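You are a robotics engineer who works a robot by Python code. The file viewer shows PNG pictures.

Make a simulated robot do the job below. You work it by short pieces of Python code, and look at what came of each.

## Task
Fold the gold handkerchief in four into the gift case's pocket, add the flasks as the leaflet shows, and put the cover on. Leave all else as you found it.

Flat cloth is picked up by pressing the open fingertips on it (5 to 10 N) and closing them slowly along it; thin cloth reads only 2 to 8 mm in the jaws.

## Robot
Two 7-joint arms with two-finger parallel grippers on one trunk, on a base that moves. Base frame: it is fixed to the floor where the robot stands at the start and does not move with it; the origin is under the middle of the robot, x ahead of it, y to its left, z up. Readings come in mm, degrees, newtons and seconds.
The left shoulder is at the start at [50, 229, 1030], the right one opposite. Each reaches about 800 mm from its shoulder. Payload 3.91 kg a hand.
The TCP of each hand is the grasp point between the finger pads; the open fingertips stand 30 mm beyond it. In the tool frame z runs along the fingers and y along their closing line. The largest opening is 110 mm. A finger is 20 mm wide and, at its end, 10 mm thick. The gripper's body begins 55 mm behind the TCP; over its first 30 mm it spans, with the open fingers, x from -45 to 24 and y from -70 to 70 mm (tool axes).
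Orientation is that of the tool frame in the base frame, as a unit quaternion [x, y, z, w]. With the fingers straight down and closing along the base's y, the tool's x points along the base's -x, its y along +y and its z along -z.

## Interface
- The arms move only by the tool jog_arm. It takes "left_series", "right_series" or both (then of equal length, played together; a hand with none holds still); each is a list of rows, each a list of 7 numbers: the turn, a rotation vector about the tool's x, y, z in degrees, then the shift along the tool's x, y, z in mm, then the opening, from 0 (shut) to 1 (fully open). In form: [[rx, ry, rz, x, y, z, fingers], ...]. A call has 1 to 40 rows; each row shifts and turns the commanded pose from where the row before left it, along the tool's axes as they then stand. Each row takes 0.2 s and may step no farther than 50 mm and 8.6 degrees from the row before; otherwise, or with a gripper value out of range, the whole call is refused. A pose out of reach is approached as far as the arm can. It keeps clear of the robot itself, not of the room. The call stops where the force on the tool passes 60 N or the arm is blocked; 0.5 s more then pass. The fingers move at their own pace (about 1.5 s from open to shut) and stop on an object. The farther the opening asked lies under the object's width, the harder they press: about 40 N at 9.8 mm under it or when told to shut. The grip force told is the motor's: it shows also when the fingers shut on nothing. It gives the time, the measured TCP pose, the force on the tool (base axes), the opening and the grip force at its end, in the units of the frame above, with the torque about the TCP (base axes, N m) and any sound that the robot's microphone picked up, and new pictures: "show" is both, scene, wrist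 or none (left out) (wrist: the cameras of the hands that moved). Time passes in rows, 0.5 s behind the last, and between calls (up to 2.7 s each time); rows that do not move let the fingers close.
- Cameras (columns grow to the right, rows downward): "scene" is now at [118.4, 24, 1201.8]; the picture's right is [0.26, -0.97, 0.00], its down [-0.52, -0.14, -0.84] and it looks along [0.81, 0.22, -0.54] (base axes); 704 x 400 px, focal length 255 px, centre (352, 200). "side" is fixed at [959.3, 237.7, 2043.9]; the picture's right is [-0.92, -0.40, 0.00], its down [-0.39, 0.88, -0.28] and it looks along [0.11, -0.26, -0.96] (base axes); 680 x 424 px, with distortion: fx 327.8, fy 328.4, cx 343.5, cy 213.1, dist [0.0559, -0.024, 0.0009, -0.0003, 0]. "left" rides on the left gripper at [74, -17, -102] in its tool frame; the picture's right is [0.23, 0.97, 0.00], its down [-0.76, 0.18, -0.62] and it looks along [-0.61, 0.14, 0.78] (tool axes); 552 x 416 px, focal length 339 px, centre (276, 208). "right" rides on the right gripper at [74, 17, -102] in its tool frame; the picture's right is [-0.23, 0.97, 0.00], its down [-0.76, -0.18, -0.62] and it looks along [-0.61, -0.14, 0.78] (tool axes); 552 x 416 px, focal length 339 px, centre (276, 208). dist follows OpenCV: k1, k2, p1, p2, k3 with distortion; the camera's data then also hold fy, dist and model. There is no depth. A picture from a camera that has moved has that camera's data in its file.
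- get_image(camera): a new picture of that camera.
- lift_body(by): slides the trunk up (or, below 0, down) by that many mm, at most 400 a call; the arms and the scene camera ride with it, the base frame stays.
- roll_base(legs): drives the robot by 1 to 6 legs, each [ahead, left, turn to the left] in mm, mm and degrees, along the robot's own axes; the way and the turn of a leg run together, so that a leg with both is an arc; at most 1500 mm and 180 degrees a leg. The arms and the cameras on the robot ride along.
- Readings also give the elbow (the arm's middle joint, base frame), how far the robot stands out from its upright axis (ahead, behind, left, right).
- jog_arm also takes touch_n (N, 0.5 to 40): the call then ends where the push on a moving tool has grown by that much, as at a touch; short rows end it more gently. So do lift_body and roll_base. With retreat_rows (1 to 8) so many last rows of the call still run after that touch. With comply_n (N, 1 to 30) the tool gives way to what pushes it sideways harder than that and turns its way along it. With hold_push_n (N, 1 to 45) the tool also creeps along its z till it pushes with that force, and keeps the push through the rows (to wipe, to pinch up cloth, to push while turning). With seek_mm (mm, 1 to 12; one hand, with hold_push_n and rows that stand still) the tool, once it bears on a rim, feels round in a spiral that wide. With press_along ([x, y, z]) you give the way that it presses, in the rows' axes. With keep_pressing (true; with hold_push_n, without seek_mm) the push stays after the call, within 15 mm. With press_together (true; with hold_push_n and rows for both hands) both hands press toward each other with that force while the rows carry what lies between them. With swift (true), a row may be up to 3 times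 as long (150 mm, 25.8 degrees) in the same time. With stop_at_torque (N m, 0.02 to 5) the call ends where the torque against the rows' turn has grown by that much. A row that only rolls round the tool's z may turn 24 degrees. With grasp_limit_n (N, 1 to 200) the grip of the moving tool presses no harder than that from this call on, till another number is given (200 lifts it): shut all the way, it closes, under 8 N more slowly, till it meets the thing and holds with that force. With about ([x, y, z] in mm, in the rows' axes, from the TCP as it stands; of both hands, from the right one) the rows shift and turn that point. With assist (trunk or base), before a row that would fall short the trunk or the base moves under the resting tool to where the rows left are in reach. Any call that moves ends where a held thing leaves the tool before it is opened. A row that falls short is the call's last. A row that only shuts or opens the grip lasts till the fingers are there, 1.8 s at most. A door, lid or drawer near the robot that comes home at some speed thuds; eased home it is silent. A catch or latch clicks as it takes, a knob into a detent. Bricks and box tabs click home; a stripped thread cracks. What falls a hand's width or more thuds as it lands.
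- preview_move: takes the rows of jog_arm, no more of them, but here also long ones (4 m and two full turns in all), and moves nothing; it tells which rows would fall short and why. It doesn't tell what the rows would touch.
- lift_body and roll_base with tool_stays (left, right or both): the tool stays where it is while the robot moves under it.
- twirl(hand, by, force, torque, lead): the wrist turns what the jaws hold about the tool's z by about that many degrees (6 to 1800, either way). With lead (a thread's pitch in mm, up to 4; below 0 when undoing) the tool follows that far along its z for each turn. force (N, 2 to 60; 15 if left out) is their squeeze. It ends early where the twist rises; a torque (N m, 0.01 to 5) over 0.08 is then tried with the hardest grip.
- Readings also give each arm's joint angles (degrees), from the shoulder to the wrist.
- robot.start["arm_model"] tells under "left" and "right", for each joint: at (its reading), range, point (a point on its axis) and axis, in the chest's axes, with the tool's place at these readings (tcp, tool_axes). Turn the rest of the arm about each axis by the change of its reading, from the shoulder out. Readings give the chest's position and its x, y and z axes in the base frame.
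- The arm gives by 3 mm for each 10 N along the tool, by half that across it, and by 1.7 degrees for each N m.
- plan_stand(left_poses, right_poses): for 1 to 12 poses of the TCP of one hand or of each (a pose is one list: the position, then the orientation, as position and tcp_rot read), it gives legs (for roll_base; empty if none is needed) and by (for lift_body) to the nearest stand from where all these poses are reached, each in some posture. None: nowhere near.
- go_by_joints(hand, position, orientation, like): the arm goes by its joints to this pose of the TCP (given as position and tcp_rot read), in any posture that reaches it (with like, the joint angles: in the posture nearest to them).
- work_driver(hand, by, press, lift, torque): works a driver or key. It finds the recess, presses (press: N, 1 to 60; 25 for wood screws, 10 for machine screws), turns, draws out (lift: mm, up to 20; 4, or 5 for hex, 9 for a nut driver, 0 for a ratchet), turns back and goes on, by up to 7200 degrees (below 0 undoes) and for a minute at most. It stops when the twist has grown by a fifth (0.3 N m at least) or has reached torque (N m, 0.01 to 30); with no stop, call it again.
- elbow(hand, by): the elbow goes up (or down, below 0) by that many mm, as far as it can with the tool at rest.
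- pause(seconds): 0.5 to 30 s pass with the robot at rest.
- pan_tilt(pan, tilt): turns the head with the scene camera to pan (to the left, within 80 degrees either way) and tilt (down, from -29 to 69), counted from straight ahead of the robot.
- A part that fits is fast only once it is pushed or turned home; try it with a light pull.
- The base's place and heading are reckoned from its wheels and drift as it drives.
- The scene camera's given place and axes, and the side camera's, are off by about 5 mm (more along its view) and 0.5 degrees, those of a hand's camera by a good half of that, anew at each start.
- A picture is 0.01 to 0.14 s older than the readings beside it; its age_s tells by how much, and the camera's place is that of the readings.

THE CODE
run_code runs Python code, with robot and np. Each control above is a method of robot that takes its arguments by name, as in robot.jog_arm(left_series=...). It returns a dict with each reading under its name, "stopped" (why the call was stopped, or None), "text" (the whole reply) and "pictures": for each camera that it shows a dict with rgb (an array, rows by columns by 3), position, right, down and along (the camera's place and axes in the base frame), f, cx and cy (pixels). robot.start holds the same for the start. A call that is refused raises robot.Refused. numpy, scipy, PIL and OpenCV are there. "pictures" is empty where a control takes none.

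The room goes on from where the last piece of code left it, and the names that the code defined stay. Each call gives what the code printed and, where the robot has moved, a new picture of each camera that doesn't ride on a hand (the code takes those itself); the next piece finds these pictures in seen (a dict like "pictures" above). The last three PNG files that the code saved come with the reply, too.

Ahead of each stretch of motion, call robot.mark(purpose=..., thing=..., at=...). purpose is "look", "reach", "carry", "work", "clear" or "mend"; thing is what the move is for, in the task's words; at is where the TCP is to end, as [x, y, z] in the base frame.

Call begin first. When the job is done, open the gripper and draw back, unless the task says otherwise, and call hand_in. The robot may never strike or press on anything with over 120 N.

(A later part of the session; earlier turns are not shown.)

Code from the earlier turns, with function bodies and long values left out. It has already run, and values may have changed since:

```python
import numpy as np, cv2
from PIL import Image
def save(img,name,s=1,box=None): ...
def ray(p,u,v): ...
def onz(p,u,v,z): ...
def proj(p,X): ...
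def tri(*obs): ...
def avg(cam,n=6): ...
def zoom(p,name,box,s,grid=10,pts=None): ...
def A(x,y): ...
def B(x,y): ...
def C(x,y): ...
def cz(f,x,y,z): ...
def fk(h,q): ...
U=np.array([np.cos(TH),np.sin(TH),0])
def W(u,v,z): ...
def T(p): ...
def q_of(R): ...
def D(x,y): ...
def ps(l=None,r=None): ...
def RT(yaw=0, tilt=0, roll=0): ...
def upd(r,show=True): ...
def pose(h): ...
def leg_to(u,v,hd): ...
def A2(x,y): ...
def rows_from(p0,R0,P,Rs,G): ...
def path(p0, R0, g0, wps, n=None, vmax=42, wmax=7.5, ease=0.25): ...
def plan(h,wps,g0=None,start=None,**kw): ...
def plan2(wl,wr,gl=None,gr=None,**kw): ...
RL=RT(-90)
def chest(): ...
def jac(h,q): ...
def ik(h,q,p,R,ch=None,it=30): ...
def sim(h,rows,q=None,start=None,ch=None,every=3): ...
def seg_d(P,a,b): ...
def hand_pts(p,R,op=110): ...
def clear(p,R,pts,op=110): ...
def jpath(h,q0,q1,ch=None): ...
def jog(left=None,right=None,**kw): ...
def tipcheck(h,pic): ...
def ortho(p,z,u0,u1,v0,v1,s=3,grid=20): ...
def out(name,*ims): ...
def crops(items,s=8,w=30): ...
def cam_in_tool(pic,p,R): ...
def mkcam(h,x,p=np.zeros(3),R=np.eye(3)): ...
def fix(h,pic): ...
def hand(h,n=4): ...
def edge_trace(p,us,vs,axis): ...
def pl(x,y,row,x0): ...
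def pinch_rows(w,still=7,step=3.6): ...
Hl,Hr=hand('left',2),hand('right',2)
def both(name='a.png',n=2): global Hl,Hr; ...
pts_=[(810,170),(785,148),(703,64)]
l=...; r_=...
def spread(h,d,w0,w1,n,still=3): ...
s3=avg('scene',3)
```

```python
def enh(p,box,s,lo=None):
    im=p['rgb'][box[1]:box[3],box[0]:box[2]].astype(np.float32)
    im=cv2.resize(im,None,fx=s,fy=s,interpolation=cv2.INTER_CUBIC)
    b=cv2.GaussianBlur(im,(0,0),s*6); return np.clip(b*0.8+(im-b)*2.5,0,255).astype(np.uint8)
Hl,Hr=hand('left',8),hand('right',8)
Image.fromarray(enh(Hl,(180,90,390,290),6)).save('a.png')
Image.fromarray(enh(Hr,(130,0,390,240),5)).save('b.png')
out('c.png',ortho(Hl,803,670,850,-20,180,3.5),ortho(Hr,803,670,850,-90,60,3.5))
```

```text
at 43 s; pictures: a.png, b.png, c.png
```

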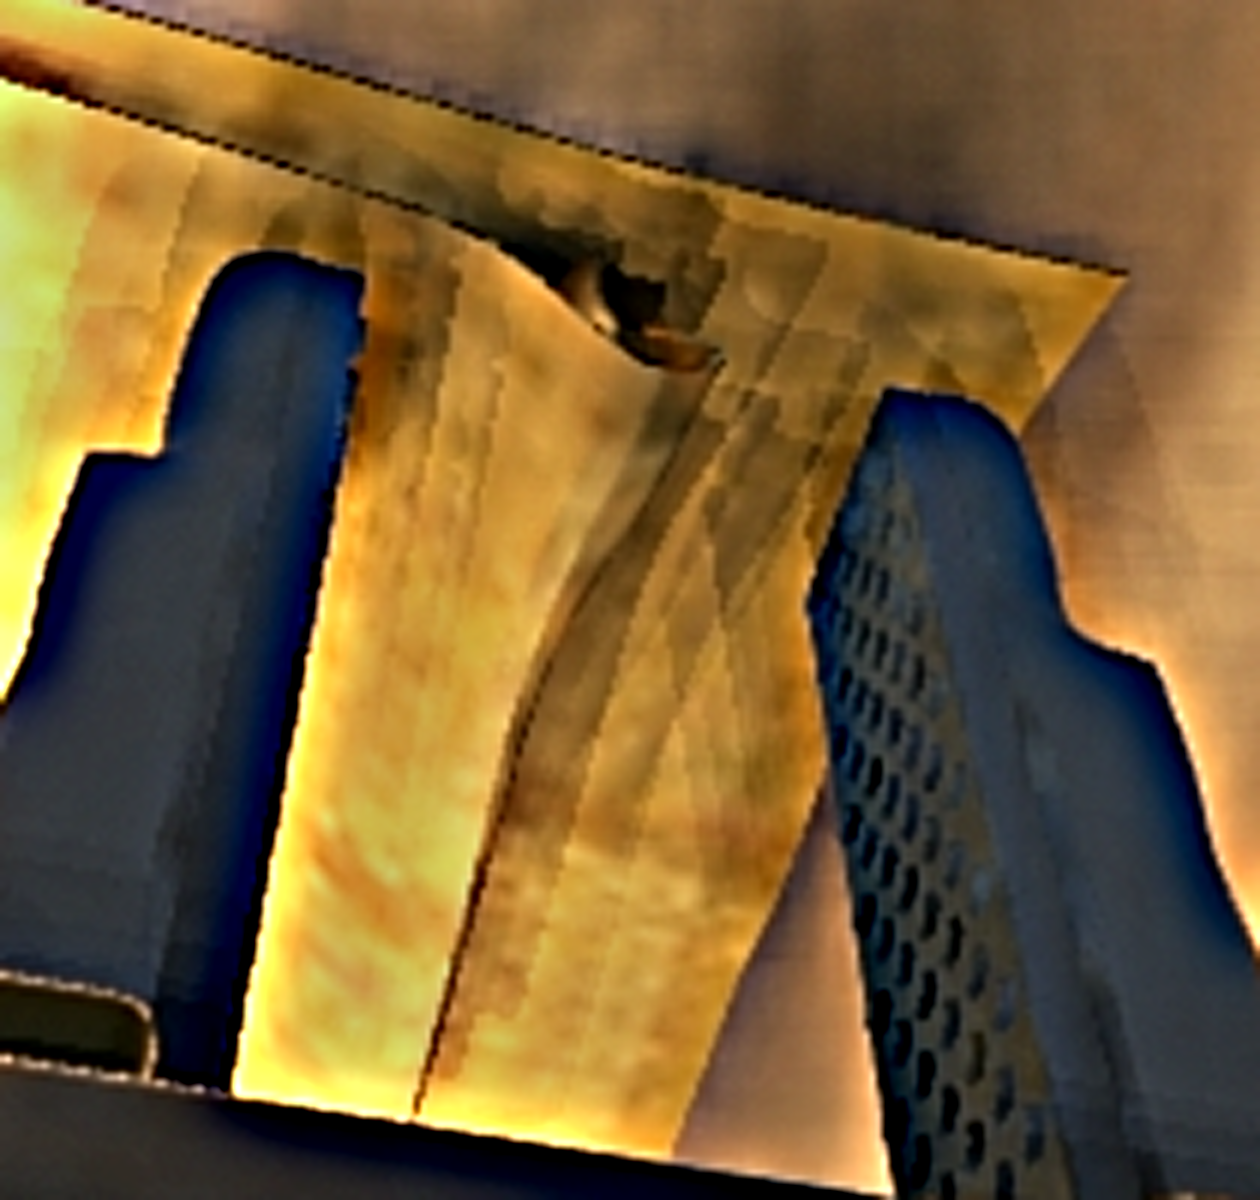

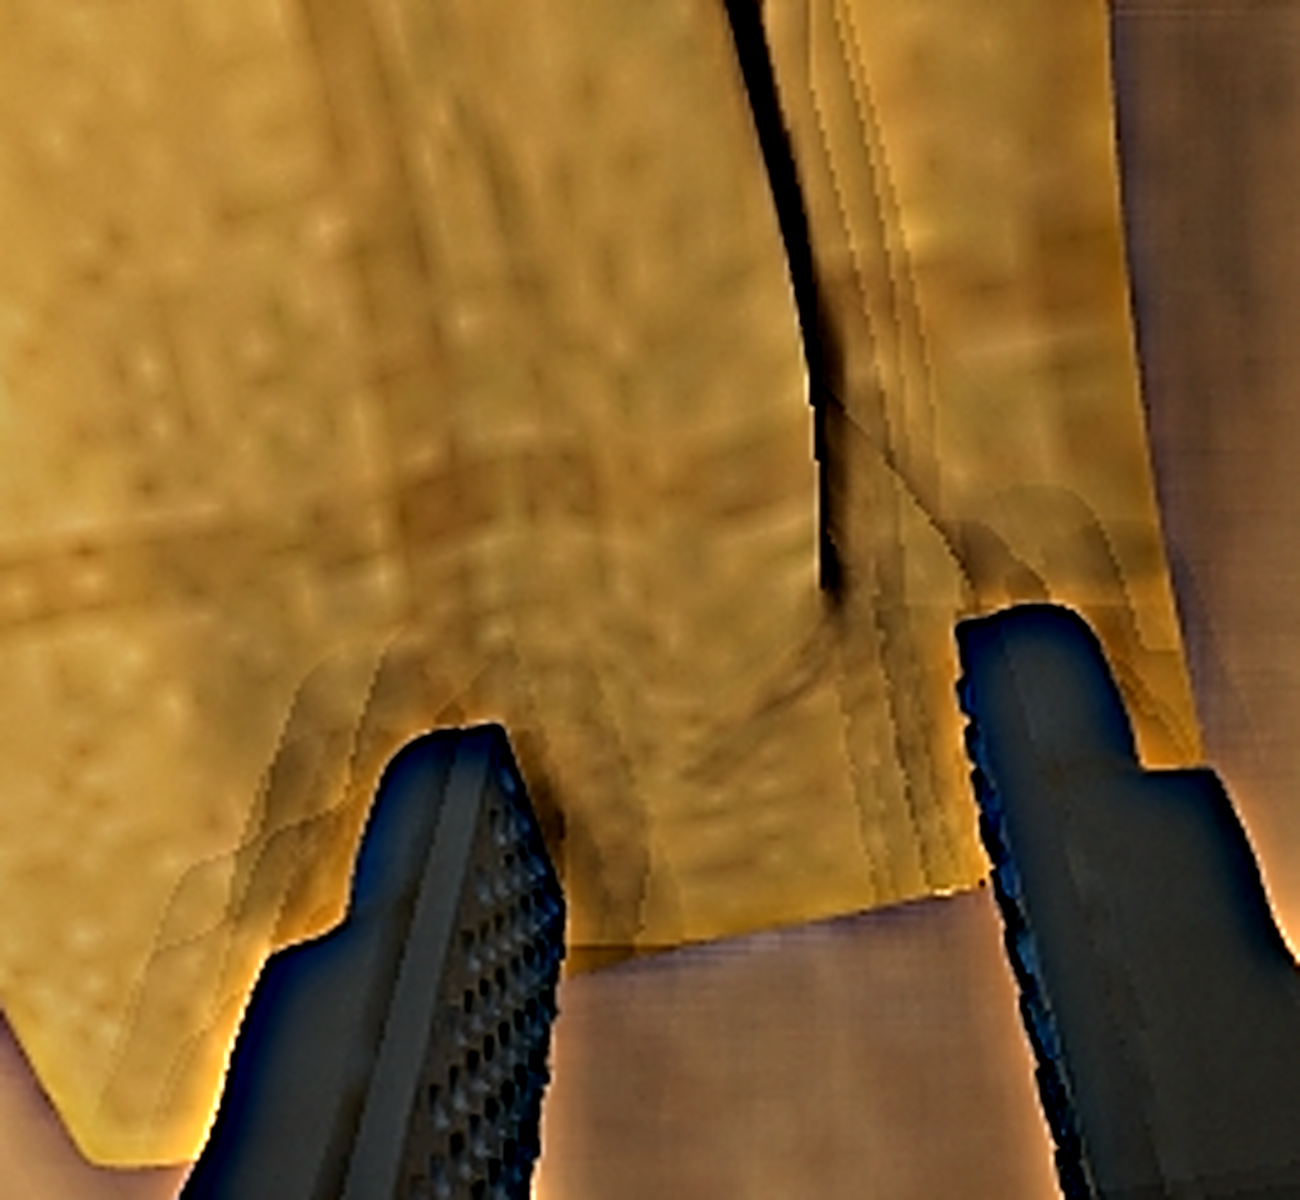

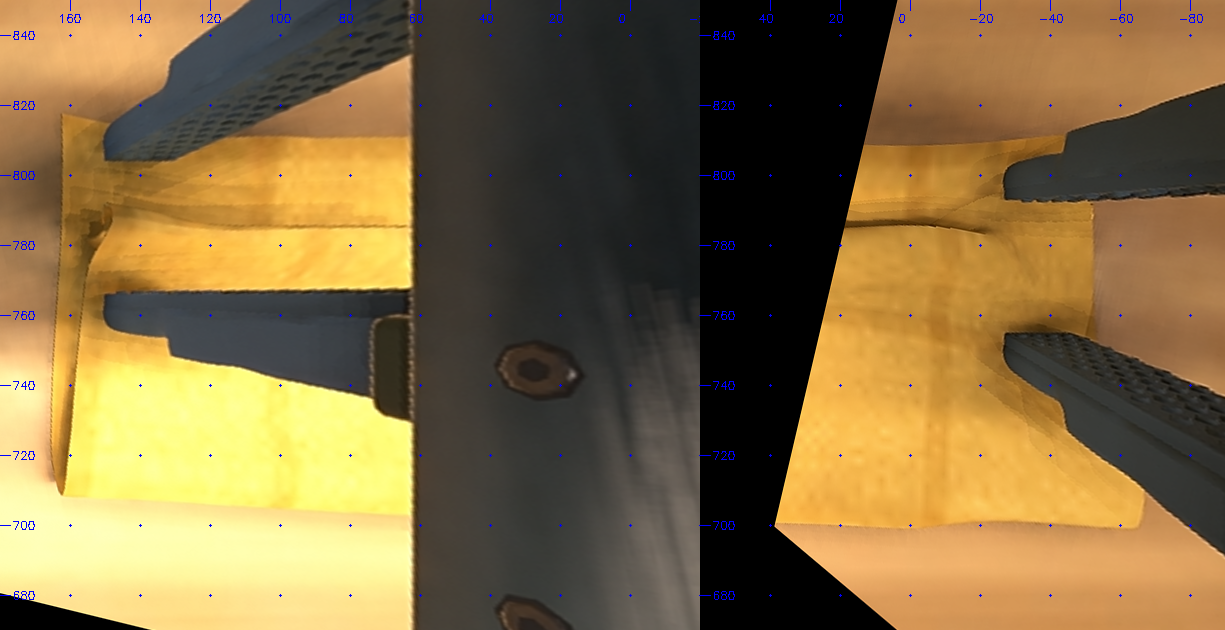

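```python
robot.mark(purpose='reach',thing='gold handkerchief',at=W(755,52,832).round().tolist())
l,r_=plan2([(W(786,138,862),RT(-92),37),(W(775,110,905),RT(-130),38),(W(755,54,915),RT(-180),40)],
           [(W(774,-38,875),RL,37),(W(700,-90,985),RT(-75),70),(W(560,-240,1050),RT(-45),110)])
print(len(l),robot.preview_move(left_series=l,right_series=r_)['text'])
ol=sim('left',l,every=4);or_=sim('right',r_,every=4)
print([min(clear(p,R,pts).values()) for p,R,q,pts,e in or_])
print([int(np.linalg.norm(hand_pts(a[0],a[1],40)[:,None]-hand_pts(b[0],b[1],60)[None],axis=2).min()) for a,b in zip(ol,or_)])
```

```text
14 every row is in reach
4 [782.  129.3 889.7] [ 82.  22. -97.  86.  83. -79. -44.] elbow [ 638.  387. 1137.] err 0.0
8 [770.9  99.1 908.8] [ 84.  18. -97.  86.  85. -81. -73.] elbow [ 646.  368. 1148.] err 0.0
12 [758.2  63.3 914.8] [  85.   13.  -97.   85.   86.  -81. -100.] elbow [ 652.  341. 1152.] err 0.0
14 [755.  54. 915.] [  85.   12.  -97.   85.   86.  -81. -106.] elbow [ 653.  333. 1152.] err 0.0
4 [758.3 -47.4 919.8] [  77.   31.  -86.   97. -101.   89.  -30.] elbow [ 616. -312. 1119.] err 0.0
8 [ 670.3 -116.5 1007. ] [ 84.  50. -79. 123. -90.  97. -40.] elbow [ 560. -394. 1160.] err 0.0
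12 [ 581.9 -213.4 1047.7] [ 87.  78. -72. 140. -79. 100. -68.] elbow [ 431. -467. 1182.] err 0.0
14 [ 560. -240. 1050.] [ 87.  87. -71. 143. -77. 100. -78.] elbow [ 383. -476. 1185.] err 0.0
[78, 83, 90, 103, 112, 106, 101, 102, 109, 118, 128, 140, 151, 158]
[36, 34, 28, 28, 46, 71, 93, 106, 123, 144, 167, 186, 201, 210]
at 43 s; pictures: scene, side
```

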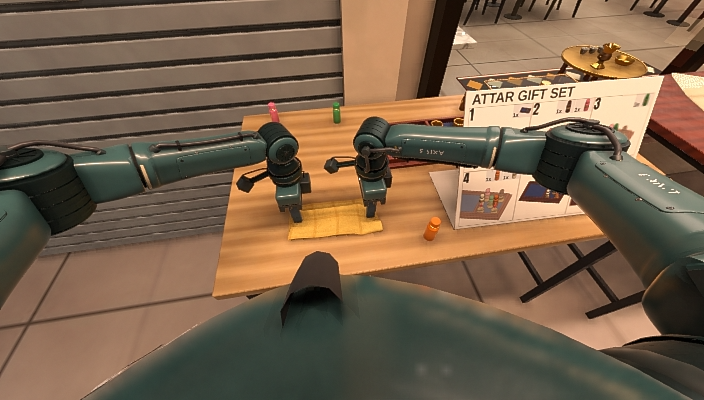

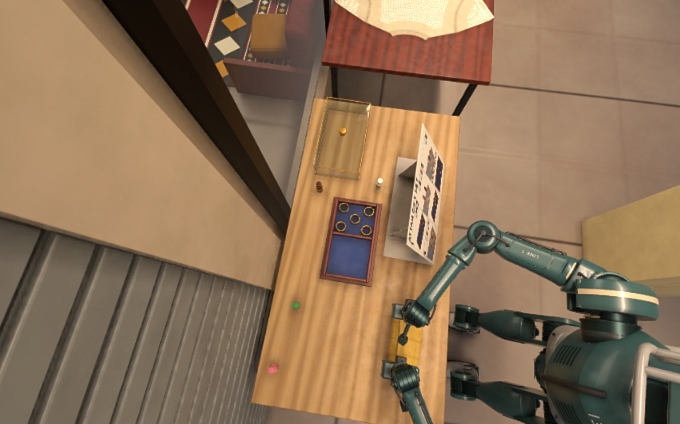

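```python
l,r_=plan2([(W(786,139,866),RT(-90),37),(W(778,122,905),RT(-125),38),(W(755,54,915),RT(-180),40)],
           [(W(774,-39,880),RL,37),(W(700,-105,985),RT(-75),70),(W(585,-255,1040),RT(-50),110)])
print(len(l),robot.preview_move(left_series=l,right_series=r_)['text'])
r=jog(l,r_)
Hl=hand('left',6); s3=avg('scene',4)
zoom(Hl,'a.png',(0,0,552,300),2.5,grid=50)
zoom(s3,'b.png',(260,170,410,270),9)
out('c.png',ortho(Hl,803,670,850,-80,180,3),ortho(s3,799,670,850,-80,180,3))
```

```text
15 every row is in reach
stopped: None
left [755.   54.8 914. ] z [   0.4    0.1 -100. ] yawx -0.1 open 39.4 grip 0.0 F [0.2 0.8 0.8] tq [0.01, 0.02, 0.04] elb [ 653.  334. 1151.] [  85.   12.  -97.   85.   86.  -81. -106.]
right [ 583.7 -256.1 1038.7] z [  -0.     0.7 -100. ] yawx 129.9 open 108.4 grip 0.1 F [ 0.5  0.1 -1.1] tq [0.0, -0.02, -0.03] elb [ 385. -476. 1183.] [ 84.  87. -72. 138. -81.  98. -78.]
["left joints allow a turn about the tool's z of: [60.0, -280.0]", "right joints allow a turn about the tool's z of: [250.0, -90.0]"]
at 47 s; pictures: scene, side, a.png, b.png, c.png
```

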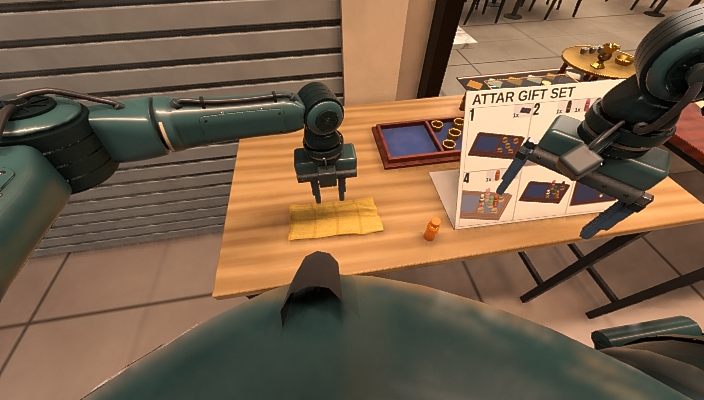

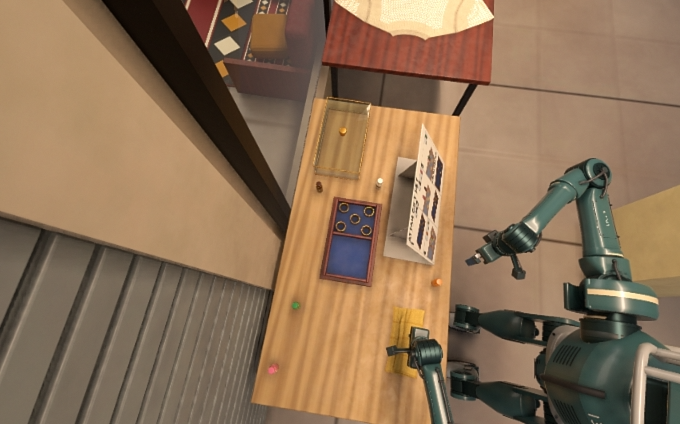

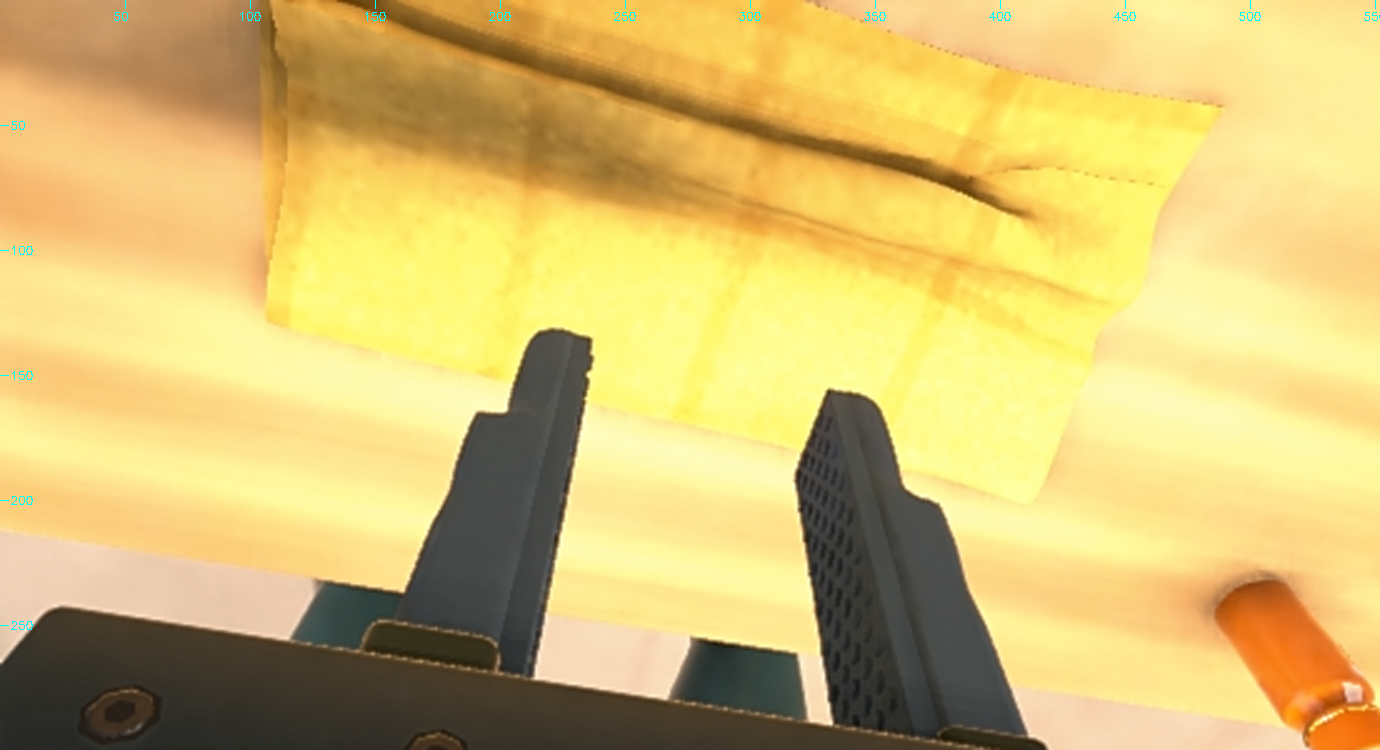

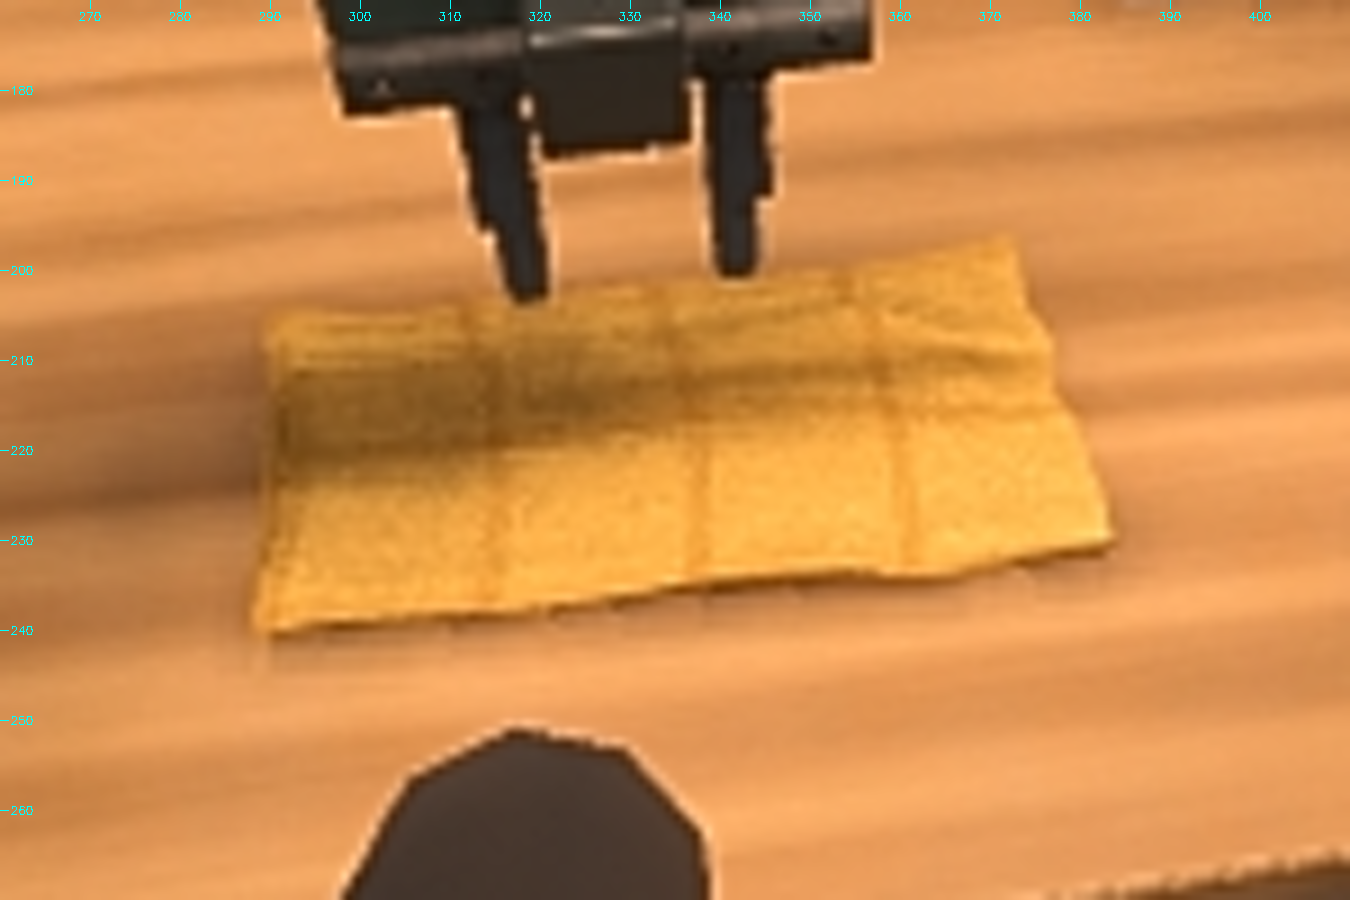

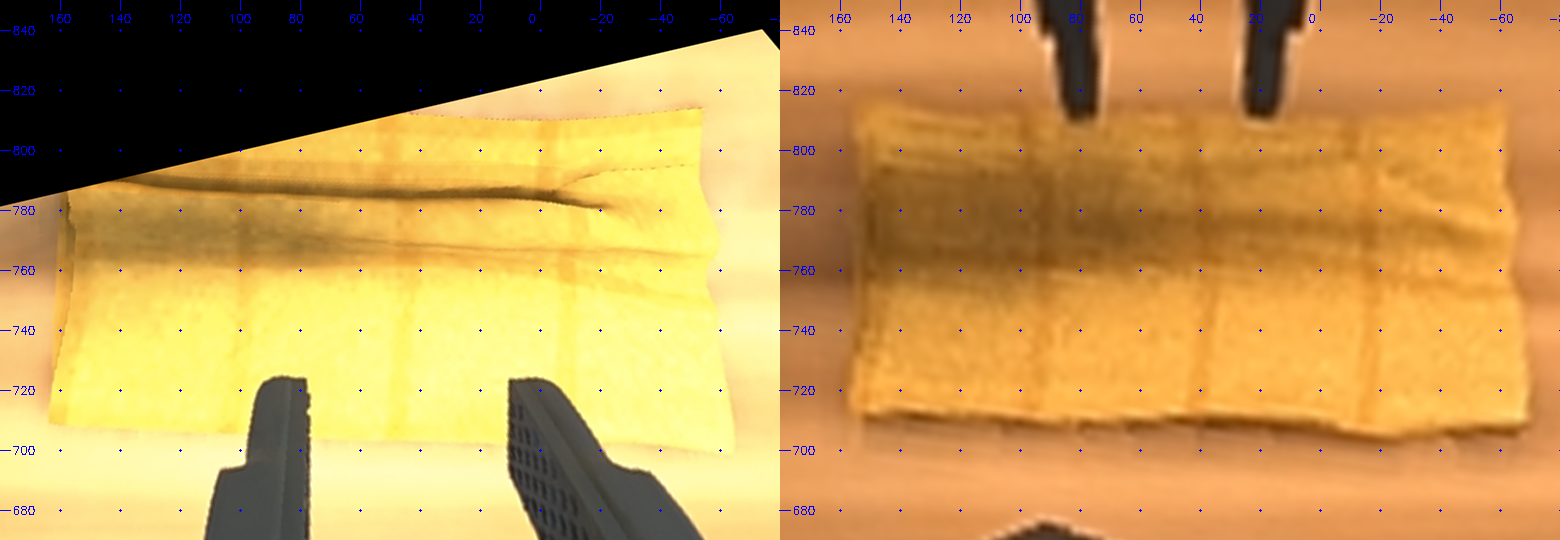

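```python
RC=RT(-180)
r=jog(plan('left',[(W(756,51,870),RC,42),(W(756,51,836),RC,42)],vmax=18))
robot.mark(purpose='work',thing='gold handkerchief',at=W(756,51,831).round().tolist())
r=jog(pinch_rows(42,still=6,step=3.5),hold_push_n=8)
Hl=hand('left',4); s3=avg('scene',4)
zoom(Hl,'a.png',(0,0,552,300),2.5,grid=50)
zoom(s3,'b.png',(260,170,410,270),9)
```

```text
stopped: None
left [756.3  49.9 833.7] z [   0.2    0.2 -100. ] yawx -0.2 open 41.8 grip 0.1 F [ 0.  -0.3  0.6] tq [-0.01, -0.04, 0.01] elb [ 650.  319. 1106.] [  77.    9. -101.   78.   79.  -75. -108.]
["left joints allow a turn about the tool's z of: [60.0, -320.0]"]
stopped: None
left [754.3  49.9 832.4] z [   0.5   -0.5 -100. ] yawx -0.1 open 2.8 grip 10.2 F [ 0.  -0.2  8.6] tq [0.0, -0.04, 0.03] elb [ 647.  316. 1105.] [  76.    9. -101.   78.   79.  -75. -108.]
["left joints allow a turn about the tool's z of: [60.0, -320.0]"]
at 60 s; pictures: scene, side, a.png, b.png
```

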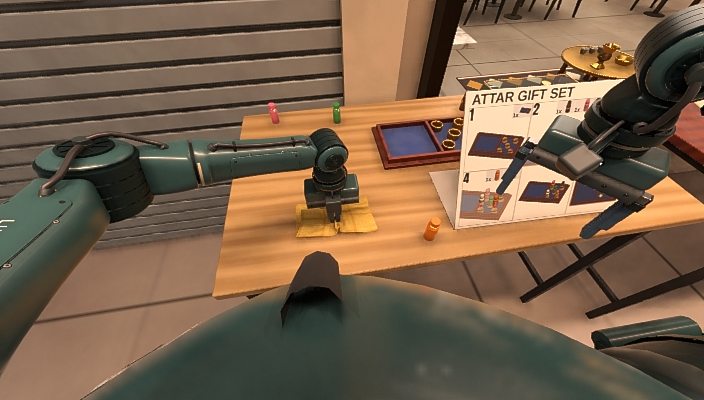

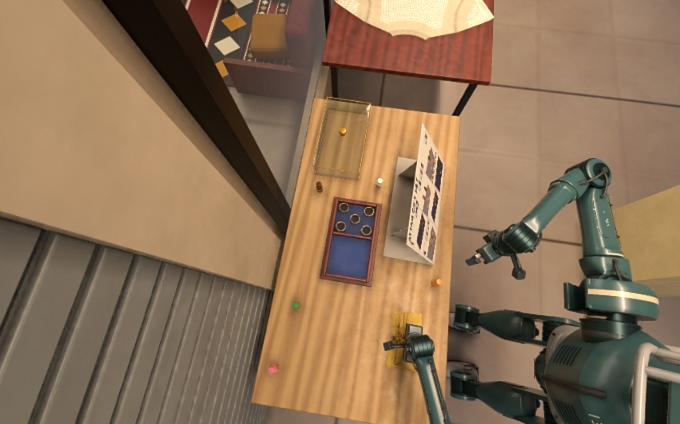

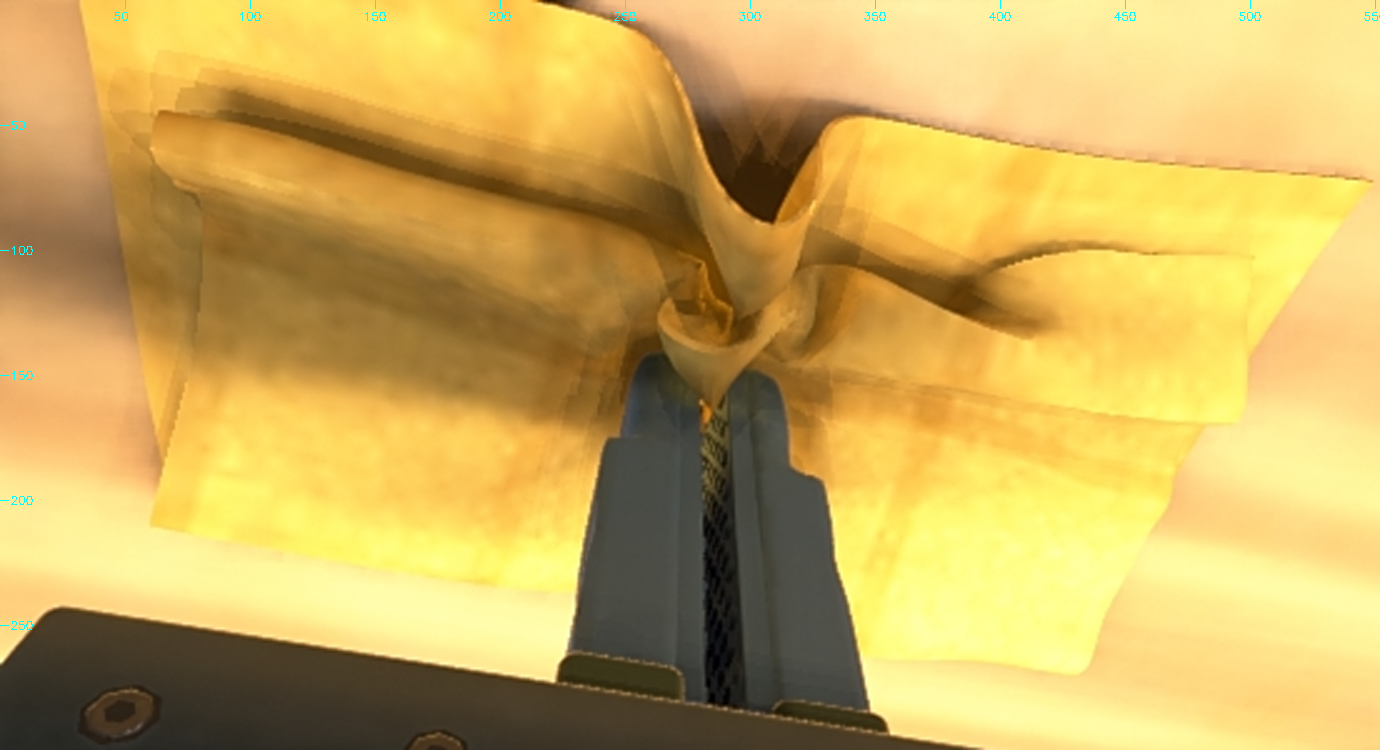

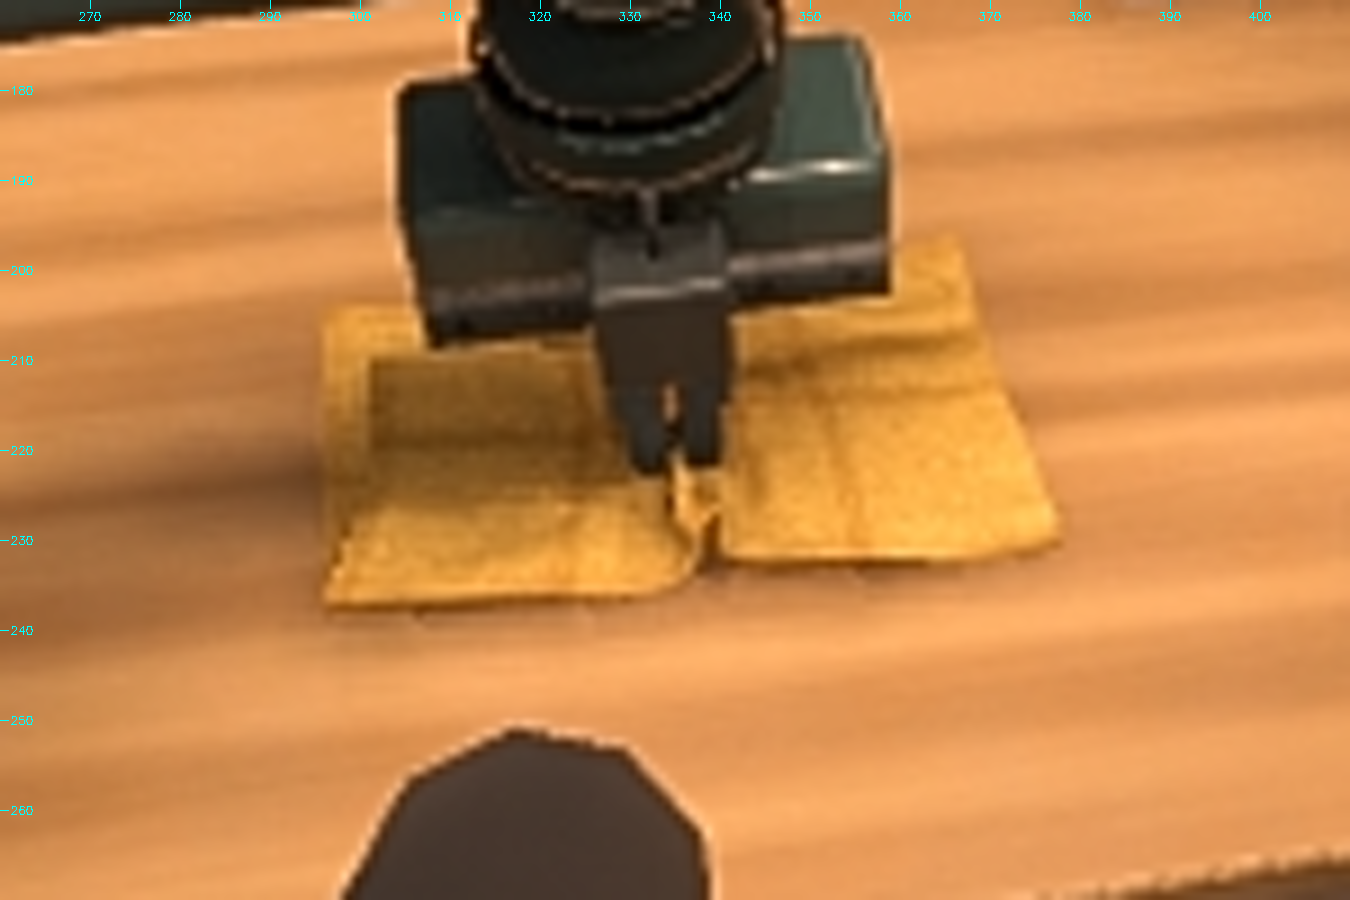

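```python
robot.mark(purpose='work',thing='gold handkerchief',at=W(756,51,950).round().tolist())
r=jog([[0]*7]*2+plan('left',[(W(756,50,872),RC,0)],g0=0,vmax=8))
Hl=hand('left',4); s3=avg('scene',4)
zoom(Hl,'a.png',(0,0,552,300),2.5,grid=50)
zoom(s3,'b.png',(260,170,410,270),9)
```

```text
stopped: None
left [756.8  52.9 867.5] z [  -0.3    0.6 -100. ] yawx -0.1 open 2.7 grip 10.1 F [ 0.  -0.3  0.6] tq [0.0, -0.03, -0.04] elb [ 650.  321. 1122.] [  80.   10.  -98.   81.   81.  -79. -108.]
["left joints allow a turn about the tool's z of: [60.0, -310.0]"]
at 62 s; pictures: scene, side, a.png, b.png
```

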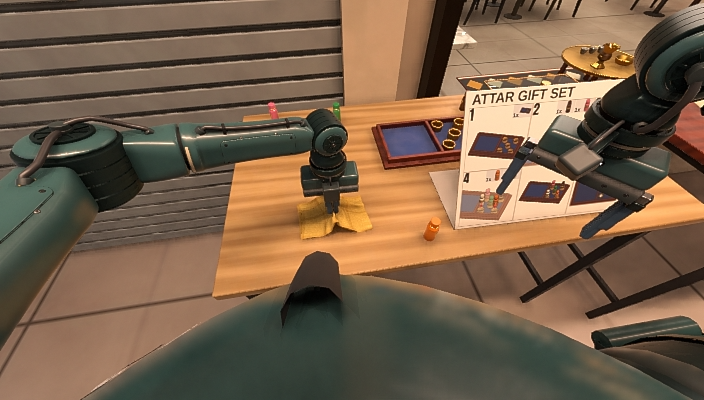

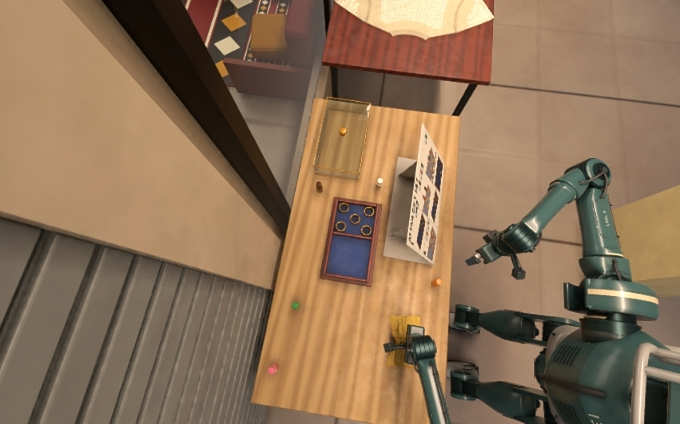

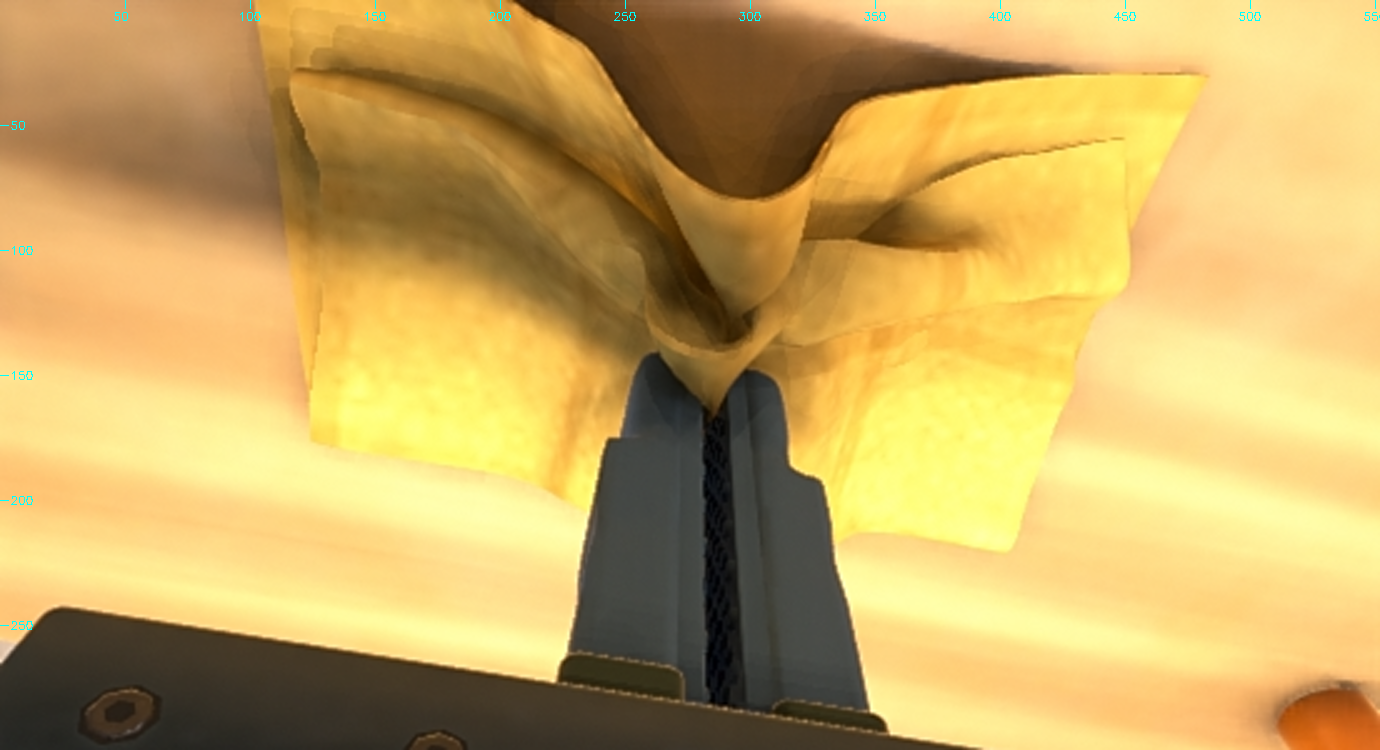

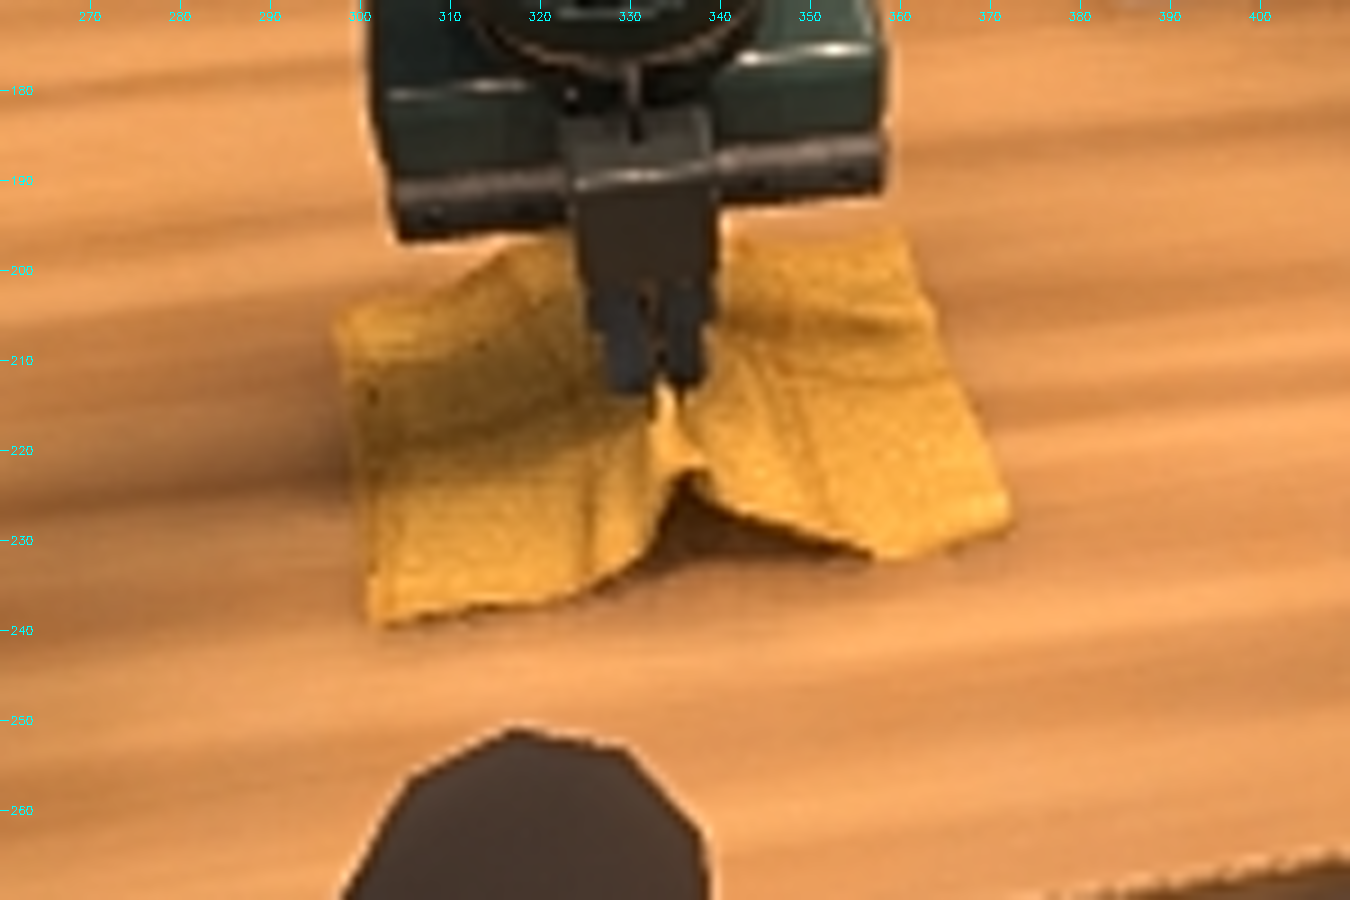

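```python
r=jog(plan('left',[(W(757,52,930),RC,0),(W(775,62,985),RC,0)],g0=0,vmax=14))
Hl=hand('left',4); s3=avg('scene',4); Hr=hand('right',2)
zoom(Hl,'a.png',(100,0,480,300),3,grid=50)
zoom(s3,'b.png',(270,130,400,240),9)
zoom(Hr,'c.png',(0,0,552,416),2,grid=50)
```

```text
stopped: None
left [774.3  59.2 984.5] z [  -0.4   -0.3 -100. ] yawx -0.1 open 2.7 grip 9.7 F [ 0.4 -0.   0.8] tq [0.03, 0.0, 0.03] elb [ 654.  336. 1179.] [  90.   12.  -91.   82.   91.  -89. -110.]
["left joints allow a turn about the tool's z of: [60.0, -280.0]"]
at 65 s; pictures: scene, side, a.png, b.png, c.png
```

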